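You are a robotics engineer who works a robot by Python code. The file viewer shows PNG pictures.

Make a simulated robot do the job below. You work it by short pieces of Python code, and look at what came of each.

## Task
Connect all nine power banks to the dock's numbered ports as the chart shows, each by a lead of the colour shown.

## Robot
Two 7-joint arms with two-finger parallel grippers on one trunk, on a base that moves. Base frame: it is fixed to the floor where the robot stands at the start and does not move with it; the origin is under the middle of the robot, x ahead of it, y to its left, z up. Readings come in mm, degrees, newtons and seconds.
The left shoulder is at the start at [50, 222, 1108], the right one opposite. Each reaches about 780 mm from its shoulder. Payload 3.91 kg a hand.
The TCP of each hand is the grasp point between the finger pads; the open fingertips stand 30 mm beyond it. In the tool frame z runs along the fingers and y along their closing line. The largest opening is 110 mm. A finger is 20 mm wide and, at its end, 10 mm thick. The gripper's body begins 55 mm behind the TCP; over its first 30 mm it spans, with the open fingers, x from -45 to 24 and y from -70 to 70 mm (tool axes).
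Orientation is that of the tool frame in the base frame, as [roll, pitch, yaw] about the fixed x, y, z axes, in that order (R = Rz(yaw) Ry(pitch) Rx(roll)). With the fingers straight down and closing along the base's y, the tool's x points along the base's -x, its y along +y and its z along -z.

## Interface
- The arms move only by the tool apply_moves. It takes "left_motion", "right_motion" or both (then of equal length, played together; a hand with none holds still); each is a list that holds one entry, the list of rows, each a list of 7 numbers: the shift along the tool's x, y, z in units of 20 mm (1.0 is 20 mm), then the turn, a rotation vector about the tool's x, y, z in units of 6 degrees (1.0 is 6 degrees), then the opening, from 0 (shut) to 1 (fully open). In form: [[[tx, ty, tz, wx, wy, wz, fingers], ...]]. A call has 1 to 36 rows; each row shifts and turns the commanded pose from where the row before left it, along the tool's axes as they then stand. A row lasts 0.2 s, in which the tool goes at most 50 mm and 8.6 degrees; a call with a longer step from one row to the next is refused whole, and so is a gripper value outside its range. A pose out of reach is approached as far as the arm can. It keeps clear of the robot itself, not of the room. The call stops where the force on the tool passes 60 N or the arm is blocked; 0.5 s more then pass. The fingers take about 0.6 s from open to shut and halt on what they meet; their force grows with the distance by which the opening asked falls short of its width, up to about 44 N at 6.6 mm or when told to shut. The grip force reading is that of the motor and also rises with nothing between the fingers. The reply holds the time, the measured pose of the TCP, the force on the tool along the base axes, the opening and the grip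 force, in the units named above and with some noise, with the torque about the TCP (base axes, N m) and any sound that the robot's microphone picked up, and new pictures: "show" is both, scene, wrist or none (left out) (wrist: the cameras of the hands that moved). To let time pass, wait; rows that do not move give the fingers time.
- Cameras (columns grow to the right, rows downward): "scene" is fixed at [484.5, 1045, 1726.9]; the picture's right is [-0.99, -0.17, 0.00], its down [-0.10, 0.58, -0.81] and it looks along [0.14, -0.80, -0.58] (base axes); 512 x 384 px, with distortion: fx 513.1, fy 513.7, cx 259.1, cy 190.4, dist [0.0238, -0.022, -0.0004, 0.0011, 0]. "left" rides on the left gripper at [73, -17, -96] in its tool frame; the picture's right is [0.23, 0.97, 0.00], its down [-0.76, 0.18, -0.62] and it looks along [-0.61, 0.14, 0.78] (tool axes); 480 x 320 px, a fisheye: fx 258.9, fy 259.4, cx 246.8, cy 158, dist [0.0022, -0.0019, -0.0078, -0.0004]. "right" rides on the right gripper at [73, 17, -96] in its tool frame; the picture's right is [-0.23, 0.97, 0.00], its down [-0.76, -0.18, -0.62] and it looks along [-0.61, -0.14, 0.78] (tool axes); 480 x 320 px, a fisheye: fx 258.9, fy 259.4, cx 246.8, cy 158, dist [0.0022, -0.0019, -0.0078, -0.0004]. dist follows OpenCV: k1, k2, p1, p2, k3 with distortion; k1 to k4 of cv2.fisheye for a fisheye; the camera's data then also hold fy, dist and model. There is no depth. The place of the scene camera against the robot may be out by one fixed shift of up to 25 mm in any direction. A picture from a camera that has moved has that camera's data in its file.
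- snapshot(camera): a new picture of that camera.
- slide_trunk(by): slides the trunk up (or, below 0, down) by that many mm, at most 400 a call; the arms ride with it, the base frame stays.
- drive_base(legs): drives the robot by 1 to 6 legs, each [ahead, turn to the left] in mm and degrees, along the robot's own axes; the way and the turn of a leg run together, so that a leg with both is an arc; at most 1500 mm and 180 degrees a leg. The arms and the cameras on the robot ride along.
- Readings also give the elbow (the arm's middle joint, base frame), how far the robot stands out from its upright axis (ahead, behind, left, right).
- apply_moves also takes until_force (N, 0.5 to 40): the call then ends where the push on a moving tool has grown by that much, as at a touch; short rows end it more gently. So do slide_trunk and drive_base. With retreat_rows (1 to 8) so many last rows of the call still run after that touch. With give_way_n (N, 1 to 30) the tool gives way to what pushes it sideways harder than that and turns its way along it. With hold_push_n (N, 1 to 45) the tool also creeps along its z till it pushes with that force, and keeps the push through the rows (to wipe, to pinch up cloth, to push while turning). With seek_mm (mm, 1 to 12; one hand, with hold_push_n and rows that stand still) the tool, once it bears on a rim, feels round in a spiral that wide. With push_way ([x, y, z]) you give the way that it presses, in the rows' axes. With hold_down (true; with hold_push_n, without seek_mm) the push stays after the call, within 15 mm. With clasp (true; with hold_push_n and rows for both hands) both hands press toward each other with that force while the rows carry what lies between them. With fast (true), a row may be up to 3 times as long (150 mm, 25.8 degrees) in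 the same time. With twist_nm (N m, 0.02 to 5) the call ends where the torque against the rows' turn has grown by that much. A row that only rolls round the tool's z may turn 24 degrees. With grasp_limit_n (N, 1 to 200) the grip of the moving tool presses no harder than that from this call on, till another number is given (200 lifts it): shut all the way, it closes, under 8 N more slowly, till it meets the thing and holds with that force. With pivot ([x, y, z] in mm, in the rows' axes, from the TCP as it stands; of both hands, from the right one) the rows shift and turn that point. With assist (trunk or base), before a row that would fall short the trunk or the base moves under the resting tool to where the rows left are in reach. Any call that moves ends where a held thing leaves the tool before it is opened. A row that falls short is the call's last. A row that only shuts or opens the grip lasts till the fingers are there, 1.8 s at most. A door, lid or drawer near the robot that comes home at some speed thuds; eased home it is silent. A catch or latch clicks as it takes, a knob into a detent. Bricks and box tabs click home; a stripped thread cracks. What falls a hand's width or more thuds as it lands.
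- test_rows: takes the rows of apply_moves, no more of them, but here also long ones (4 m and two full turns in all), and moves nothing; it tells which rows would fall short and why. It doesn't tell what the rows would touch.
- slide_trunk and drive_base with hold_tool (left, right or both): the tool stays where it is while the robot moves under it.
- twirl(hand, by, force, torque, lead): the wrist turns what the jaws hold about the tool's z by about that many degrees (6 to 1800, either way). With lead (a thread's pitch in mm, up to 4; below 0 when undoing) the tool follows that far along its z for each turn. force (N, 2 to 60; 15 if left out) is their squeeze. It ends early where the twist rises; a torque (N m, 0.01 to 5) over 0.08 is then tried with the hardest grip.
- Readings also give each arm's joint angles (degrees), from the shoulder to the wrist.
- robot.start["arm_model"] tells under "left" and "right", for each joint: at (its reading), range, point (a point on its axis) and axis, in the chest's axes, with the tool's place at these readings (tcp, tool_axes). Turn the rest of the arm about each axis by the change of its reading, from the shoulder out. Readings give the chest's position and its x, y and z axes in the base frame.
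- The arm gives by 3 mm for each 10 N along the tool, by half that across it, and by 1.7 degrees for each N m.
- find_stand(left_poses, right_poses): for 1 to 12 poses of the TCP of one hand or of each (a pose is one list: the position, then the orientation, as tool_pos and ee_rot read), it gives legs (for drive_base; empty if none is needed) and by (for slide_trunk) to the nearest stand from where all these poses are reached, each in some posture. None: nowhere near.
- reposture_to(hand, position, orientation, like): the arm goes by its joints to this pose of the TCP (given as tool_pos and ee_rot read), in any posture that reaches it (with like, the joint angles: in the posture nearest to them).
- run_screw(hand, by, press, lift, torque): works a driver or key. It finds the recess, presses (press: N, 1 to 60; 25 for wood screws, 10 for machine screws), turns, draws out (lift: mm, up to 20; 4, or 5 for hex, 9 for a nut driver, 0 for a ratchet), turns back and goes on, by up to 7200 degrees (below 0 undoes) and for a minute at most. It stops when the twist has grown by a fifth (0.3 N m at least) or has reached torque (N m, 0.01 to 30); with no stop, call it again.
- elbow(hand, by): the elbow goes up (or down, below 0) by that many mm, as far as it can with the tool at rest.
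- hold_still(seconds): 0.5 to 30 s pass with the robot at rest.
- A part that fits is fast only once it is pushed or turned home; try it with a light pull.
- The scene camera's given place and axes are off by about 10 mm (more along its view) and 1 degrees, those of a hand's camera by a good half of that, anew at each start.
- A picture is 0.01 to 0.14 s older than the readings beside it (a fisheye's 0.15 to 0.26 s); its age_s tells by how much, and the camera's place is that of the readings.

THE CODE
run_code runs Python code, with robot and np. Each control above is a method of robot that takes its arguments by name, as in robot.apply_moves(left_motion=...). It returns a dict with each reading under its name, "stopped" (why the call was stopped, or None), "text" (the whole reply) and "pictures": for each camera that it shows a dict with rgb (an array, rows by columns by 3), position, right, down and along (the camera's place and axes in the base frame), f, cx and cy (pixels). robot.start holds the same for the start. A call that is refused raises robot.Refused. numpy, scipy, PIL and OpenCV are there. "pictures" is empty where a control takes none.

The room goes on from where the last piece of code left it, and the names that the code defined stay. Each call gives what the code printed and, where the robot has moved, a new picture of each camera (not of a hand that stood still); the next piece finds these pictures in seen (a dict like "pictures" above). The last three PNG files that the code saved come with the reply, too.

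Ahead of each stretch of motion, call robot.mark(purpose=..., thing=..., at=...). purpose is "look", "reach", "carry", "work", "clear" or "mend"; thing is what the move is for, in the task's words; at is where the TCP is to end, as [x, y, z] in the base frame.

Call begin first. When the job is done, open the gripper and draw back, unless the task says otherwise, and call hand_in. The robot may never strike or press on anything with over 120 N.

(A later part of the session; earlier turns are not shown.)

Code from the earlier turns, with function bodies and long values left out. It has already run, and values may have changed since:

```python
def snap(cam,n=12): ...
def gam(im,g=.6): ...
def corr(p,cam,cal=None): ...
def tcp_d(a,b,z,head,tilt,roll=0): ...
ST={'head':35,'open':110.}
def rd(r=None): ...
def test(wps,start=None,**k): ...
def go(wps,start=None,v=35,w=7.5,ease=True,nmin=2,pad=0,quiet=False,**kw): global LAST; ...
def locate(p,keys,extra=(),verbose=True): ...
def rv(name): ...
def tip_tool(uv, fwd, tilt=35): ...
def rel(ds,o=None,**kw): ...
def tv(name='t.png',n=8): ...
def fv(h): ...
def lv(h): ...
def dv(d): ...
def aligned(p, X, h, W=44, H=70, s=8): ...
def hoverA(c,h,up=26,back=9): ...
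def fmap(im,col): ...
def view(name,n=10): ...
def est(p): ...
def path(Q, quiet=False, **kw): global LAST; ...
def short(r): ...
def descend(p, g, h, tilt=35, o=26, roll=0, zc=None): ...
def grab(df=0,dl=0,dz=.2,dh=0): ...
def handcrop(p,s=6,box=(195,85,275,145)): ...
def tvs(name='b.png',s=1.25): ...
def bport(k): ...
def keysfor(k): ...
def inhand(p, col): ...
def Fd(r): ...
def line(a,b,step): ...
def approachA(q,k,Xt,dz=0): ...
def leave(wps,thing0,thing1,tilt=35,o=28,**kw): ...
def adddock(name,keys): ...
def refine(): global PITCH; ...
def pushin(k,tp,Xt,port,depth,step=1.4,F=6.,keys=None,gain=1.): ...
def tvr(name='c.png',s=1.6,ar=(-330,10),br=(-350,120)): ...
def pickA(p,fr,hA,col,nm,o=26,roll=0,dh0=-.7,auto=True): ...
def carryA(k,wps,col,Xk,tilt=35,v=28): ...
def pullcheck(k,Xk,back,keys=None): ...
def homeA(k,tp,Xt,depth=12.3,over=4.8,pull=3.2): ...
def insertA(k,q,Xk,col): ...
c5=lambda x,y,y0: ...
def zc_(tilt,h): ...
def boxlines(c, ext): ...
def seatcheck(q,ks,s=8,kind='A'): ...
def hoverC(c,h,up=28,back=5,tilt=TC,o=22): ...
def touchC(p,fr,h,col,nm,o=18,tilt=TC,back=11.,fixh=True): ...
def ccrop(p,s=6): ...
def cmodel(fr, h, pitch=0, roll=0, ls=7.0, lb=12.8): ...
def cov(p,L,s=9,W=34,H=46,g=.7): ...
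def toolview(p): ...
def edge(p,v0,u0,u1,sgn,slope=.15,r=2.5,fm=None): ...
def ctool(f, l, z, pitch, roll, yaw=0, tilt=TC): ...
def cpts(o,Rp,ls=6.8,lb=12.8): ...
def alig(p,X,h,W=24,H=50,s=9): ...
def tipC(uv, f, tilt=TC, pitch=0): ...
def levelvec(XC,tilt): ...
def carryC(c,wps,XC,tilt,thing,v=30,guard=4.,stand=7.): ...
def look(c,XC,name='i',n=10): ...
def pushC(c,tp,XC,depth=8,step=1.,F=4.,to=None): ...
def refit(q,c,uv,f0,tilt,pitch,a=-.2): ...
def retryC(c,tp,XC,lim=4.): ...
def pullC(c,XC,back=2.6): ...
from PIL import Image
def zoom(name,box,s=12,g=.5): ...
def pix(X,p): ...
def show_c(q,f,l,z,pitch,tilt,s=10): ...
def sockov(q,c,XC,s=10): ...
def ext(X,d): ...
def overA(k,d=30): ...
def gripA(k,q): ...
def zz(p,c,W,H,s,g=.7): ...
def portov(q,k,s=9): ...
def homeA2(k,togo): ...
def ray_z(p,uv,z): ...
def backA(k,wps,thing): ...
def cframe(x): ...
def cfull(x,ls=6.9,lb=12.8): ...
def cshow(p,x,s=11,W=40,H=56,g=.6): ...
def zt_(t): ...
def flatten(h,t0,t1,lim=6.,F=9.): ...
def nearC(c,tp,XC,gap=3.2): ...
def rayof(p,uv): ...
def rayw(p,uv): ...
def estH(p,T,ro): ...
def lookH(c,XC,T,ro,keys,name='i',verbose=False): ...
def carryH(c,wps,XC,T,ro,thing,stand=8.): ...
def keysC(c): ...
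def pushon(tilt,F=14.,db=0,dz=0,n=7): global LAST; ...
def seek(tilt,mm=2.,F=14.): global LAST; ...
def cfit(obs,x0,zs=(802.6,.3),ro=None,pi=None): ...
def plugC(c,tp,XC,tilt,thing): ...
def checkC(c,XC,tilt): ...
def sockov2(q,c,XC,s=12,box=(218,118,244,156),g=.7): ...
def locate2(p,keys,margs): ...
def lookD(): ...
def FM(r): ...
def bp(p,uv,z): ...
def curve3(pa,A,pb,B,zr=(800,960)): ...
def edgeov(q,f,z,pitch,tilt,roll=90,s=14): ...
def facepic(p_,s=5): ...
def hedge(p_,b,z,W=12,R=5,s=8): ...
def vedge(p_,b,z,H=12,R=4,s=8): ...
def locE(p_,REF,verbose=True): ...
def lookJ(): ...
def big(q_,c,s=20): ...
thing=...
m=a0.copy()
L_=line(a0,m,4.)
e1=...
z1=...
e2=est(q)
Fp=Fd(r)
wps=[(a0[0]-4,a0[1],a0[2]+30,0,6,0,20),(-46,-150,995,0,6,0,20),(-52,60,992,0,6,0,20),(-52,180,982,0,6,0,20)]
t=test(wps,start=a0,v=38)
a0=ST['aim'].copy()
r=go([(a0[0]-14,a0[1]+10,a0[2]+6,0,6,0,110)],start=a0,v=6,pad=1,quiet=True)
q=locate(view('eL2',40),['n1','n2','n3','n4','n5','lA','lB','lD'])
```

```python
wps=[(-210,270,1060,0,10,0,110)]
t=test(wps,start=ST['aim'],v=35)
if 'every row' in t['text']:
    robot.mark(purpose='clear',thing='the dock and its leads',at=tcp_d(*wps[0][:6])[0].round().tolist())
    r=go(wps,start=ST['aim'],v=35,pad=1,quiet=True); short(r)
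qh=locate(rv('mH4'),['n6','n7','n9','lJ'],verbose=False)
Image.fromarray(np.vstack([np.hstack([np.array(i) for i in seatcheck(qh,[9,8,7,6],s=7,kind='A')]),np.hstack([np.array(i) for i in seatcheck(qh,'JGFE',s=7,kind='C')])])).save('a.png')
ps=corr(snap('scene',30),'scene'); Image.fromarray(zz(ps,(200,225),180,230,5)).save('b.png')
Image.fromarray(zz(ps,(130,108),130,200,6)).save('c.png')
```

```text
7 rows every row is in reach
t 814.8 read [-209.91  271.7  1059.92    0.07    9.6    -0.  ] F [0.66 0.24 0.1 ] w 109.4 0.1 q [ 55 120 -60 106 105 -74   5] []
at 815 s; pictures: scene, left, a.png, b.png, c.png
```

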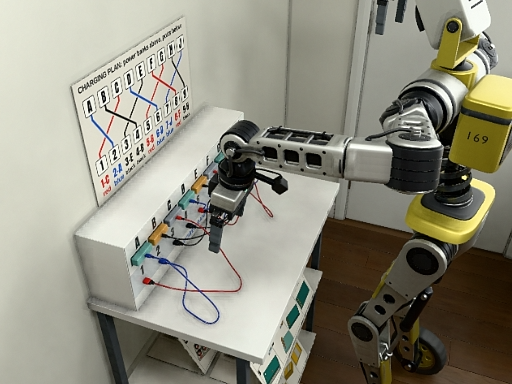

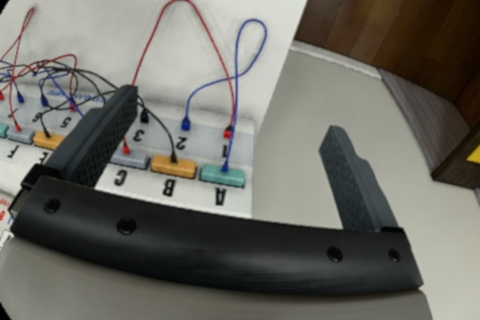

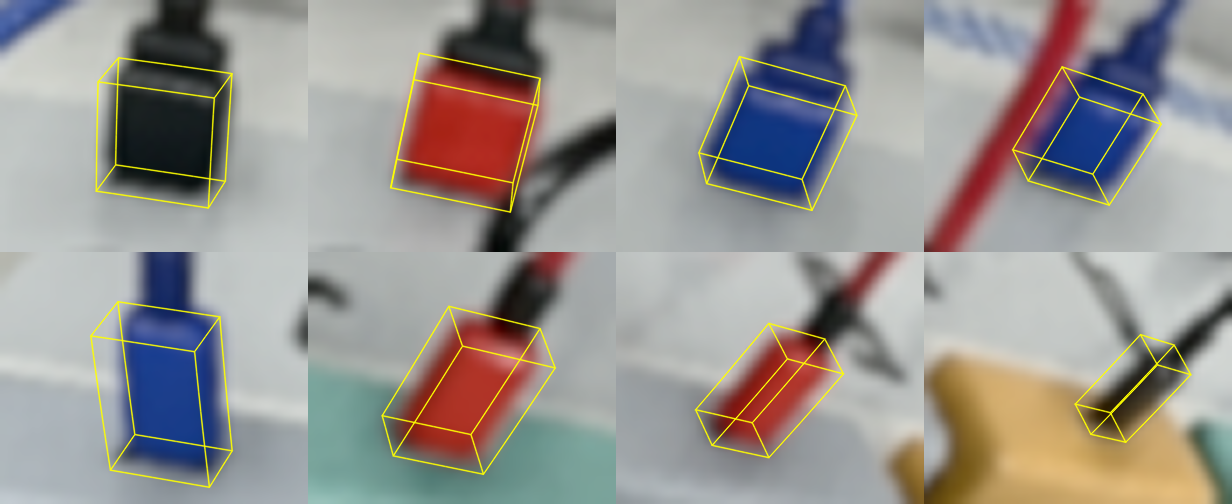

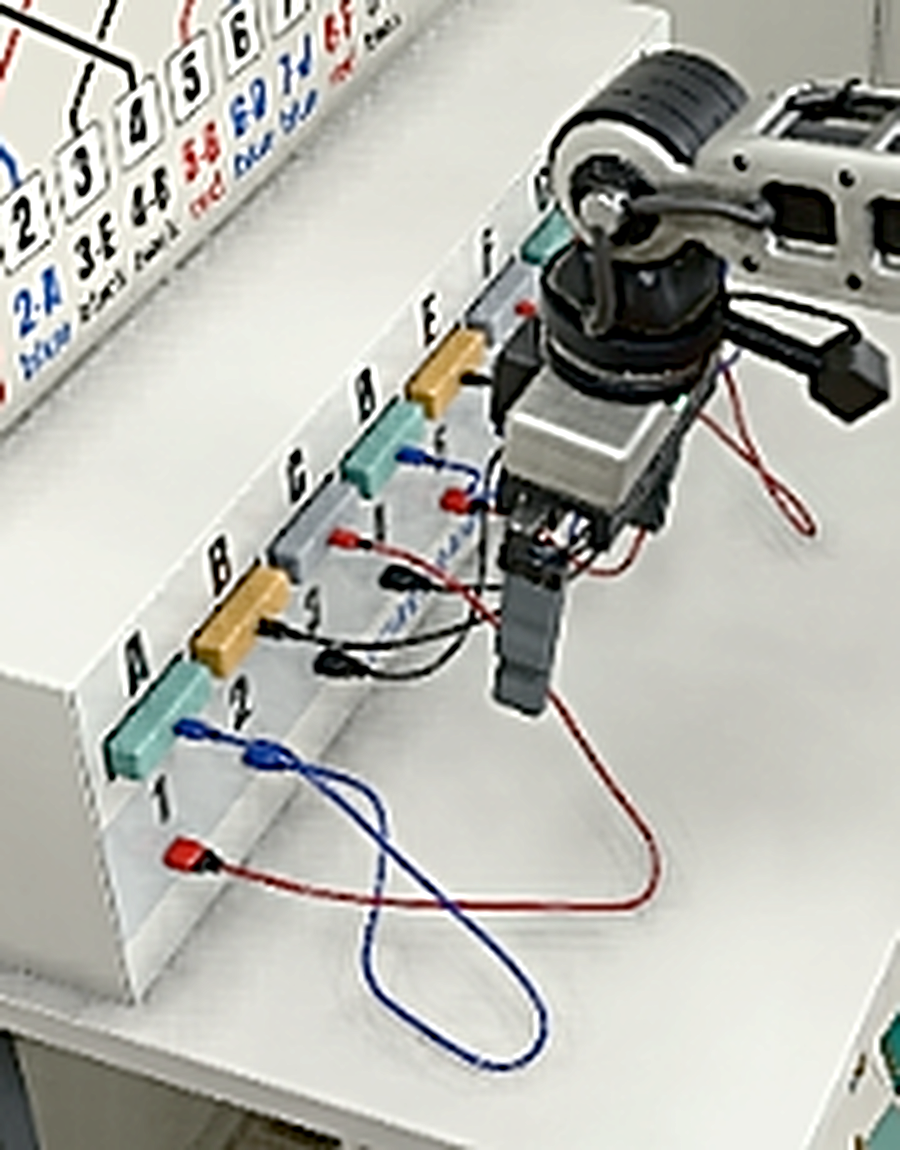

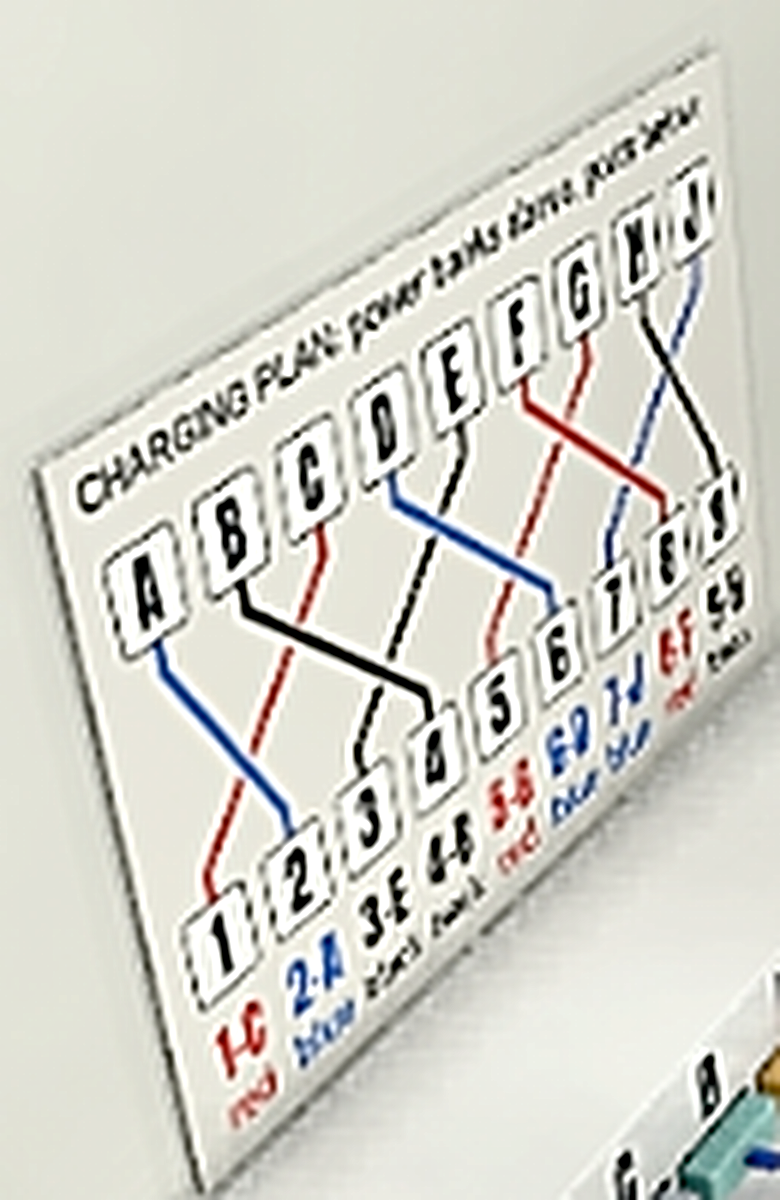

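```python
pr=corr(snap('right',40),'right'); Image.fromarray(zz(pr,(405,100),150,130,8)).save('a.png')
pl=view('end',30); Image.fromarray(zz(pl,(70,90),140,150,7)).save('b.png')
Image.fromarray(gam(rv('mH4')['rgb'],.8)[:200]).resize((1680,700),Image.LANCZOS).save('c.png')
```

```text
at 815 s; pictures: a.png, b.png, c.png
```

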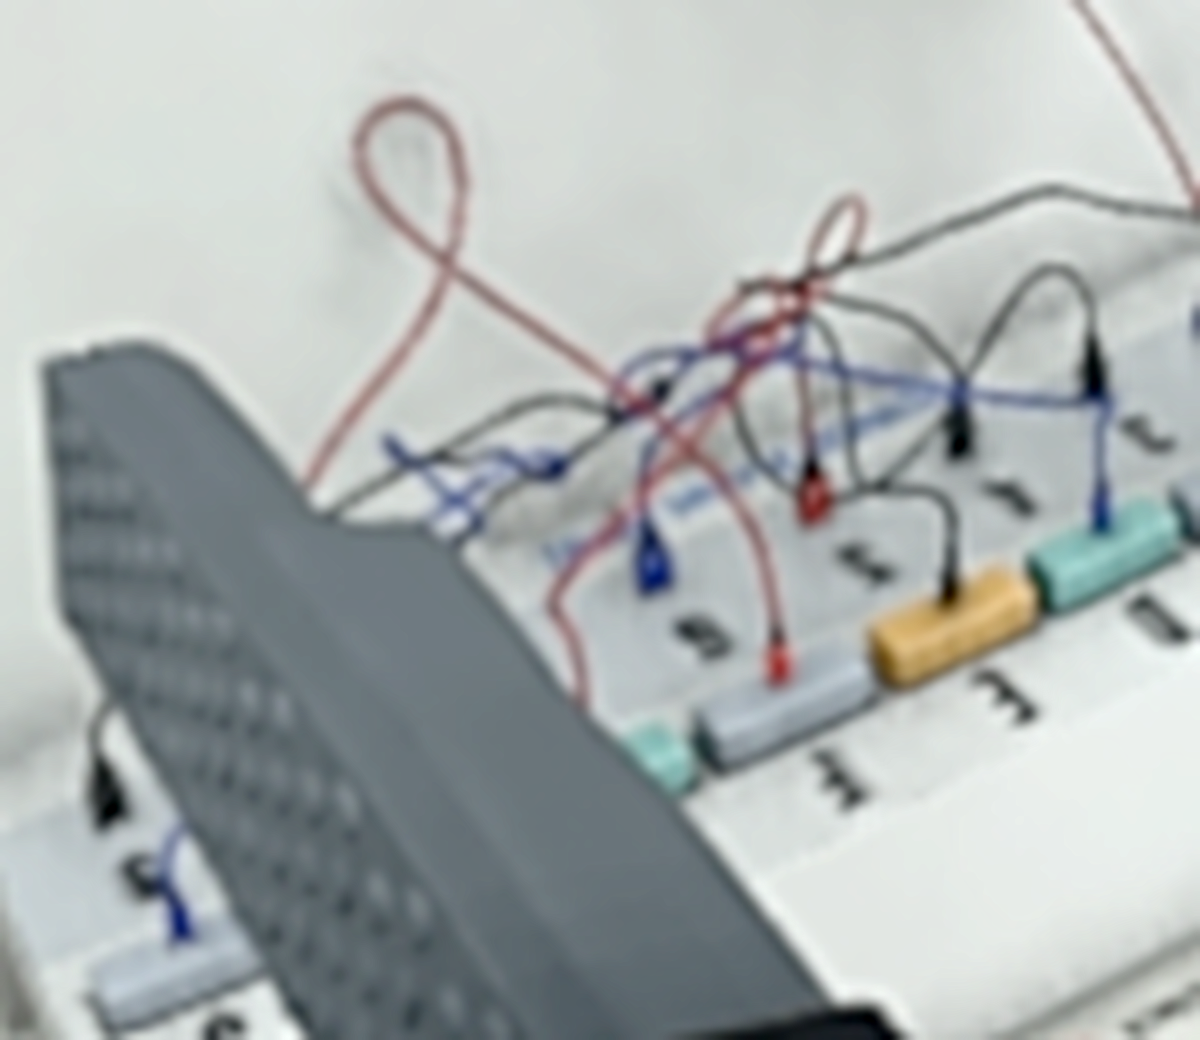

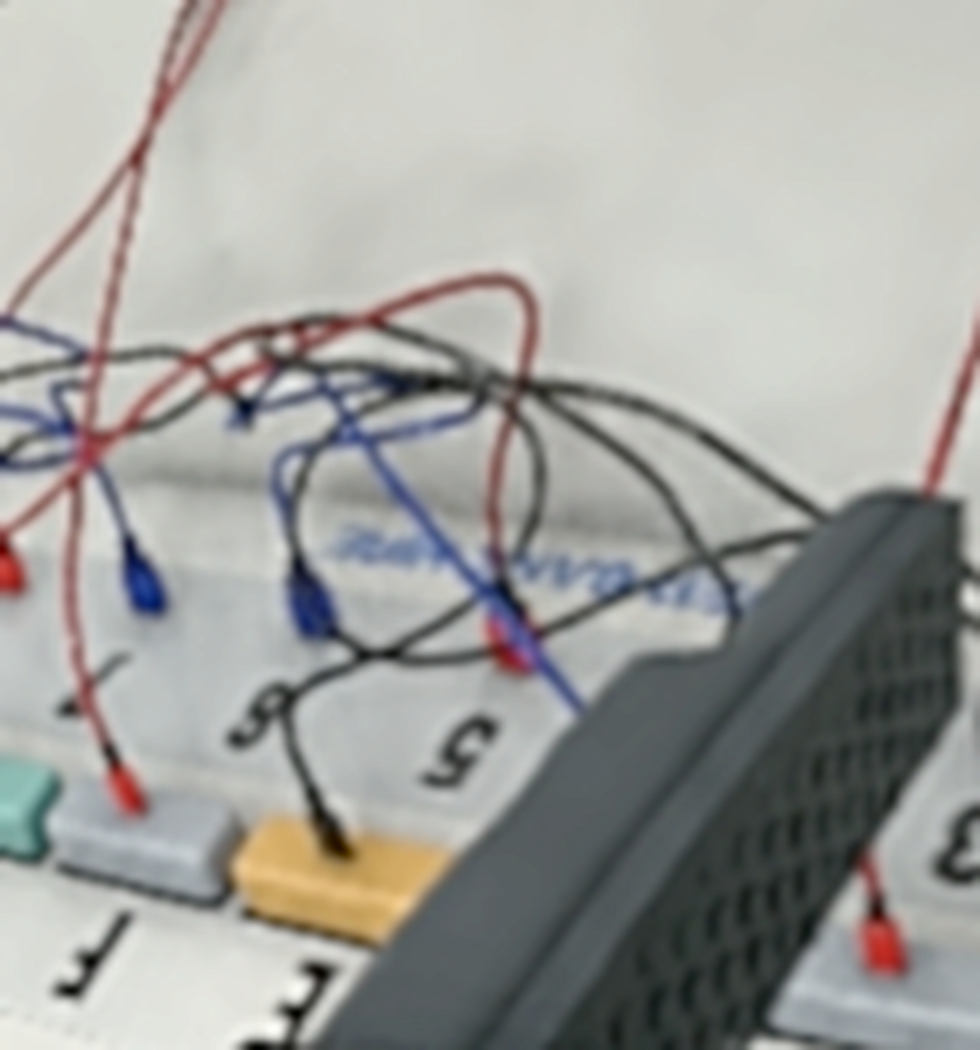

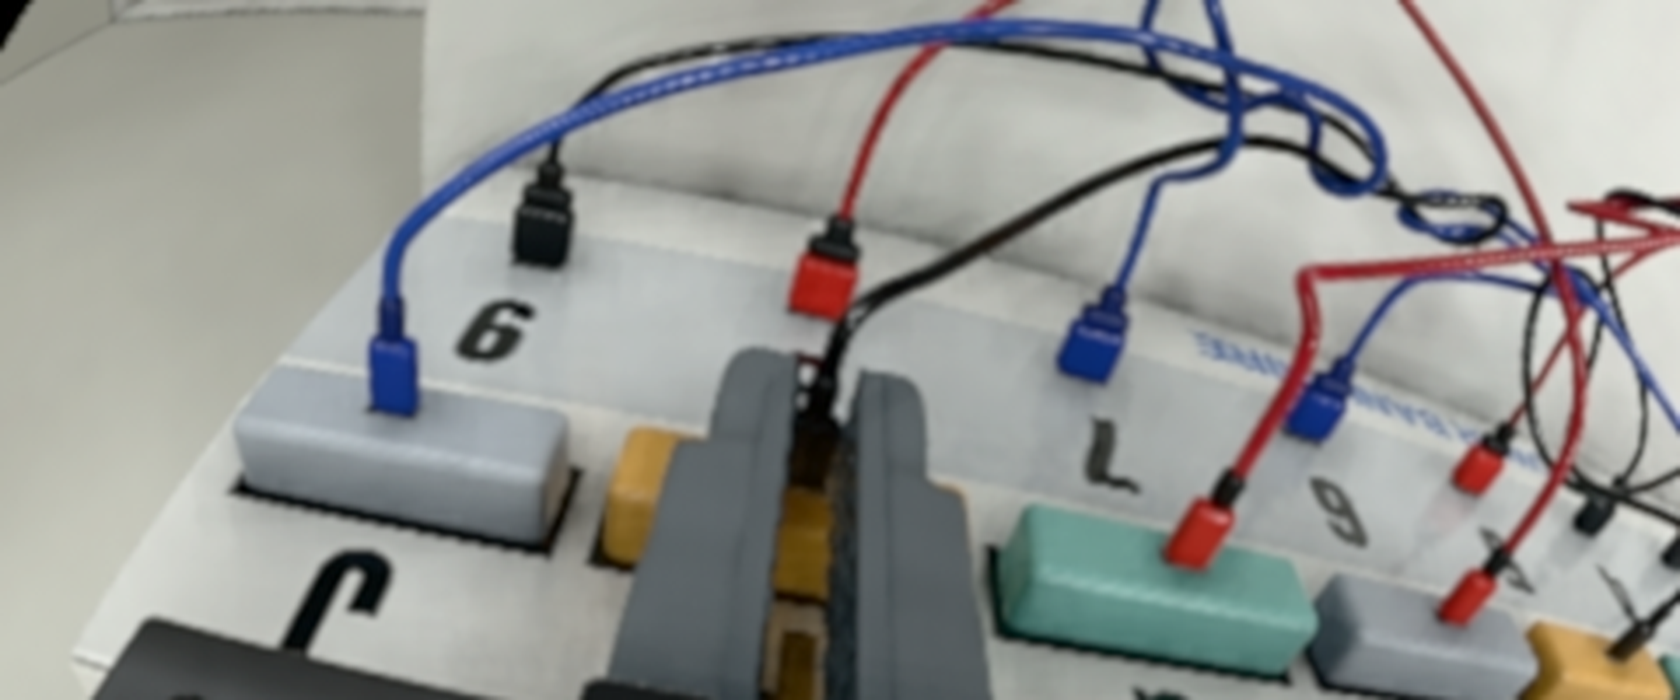

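Request:
hand_in()

```text
Handed in.
```

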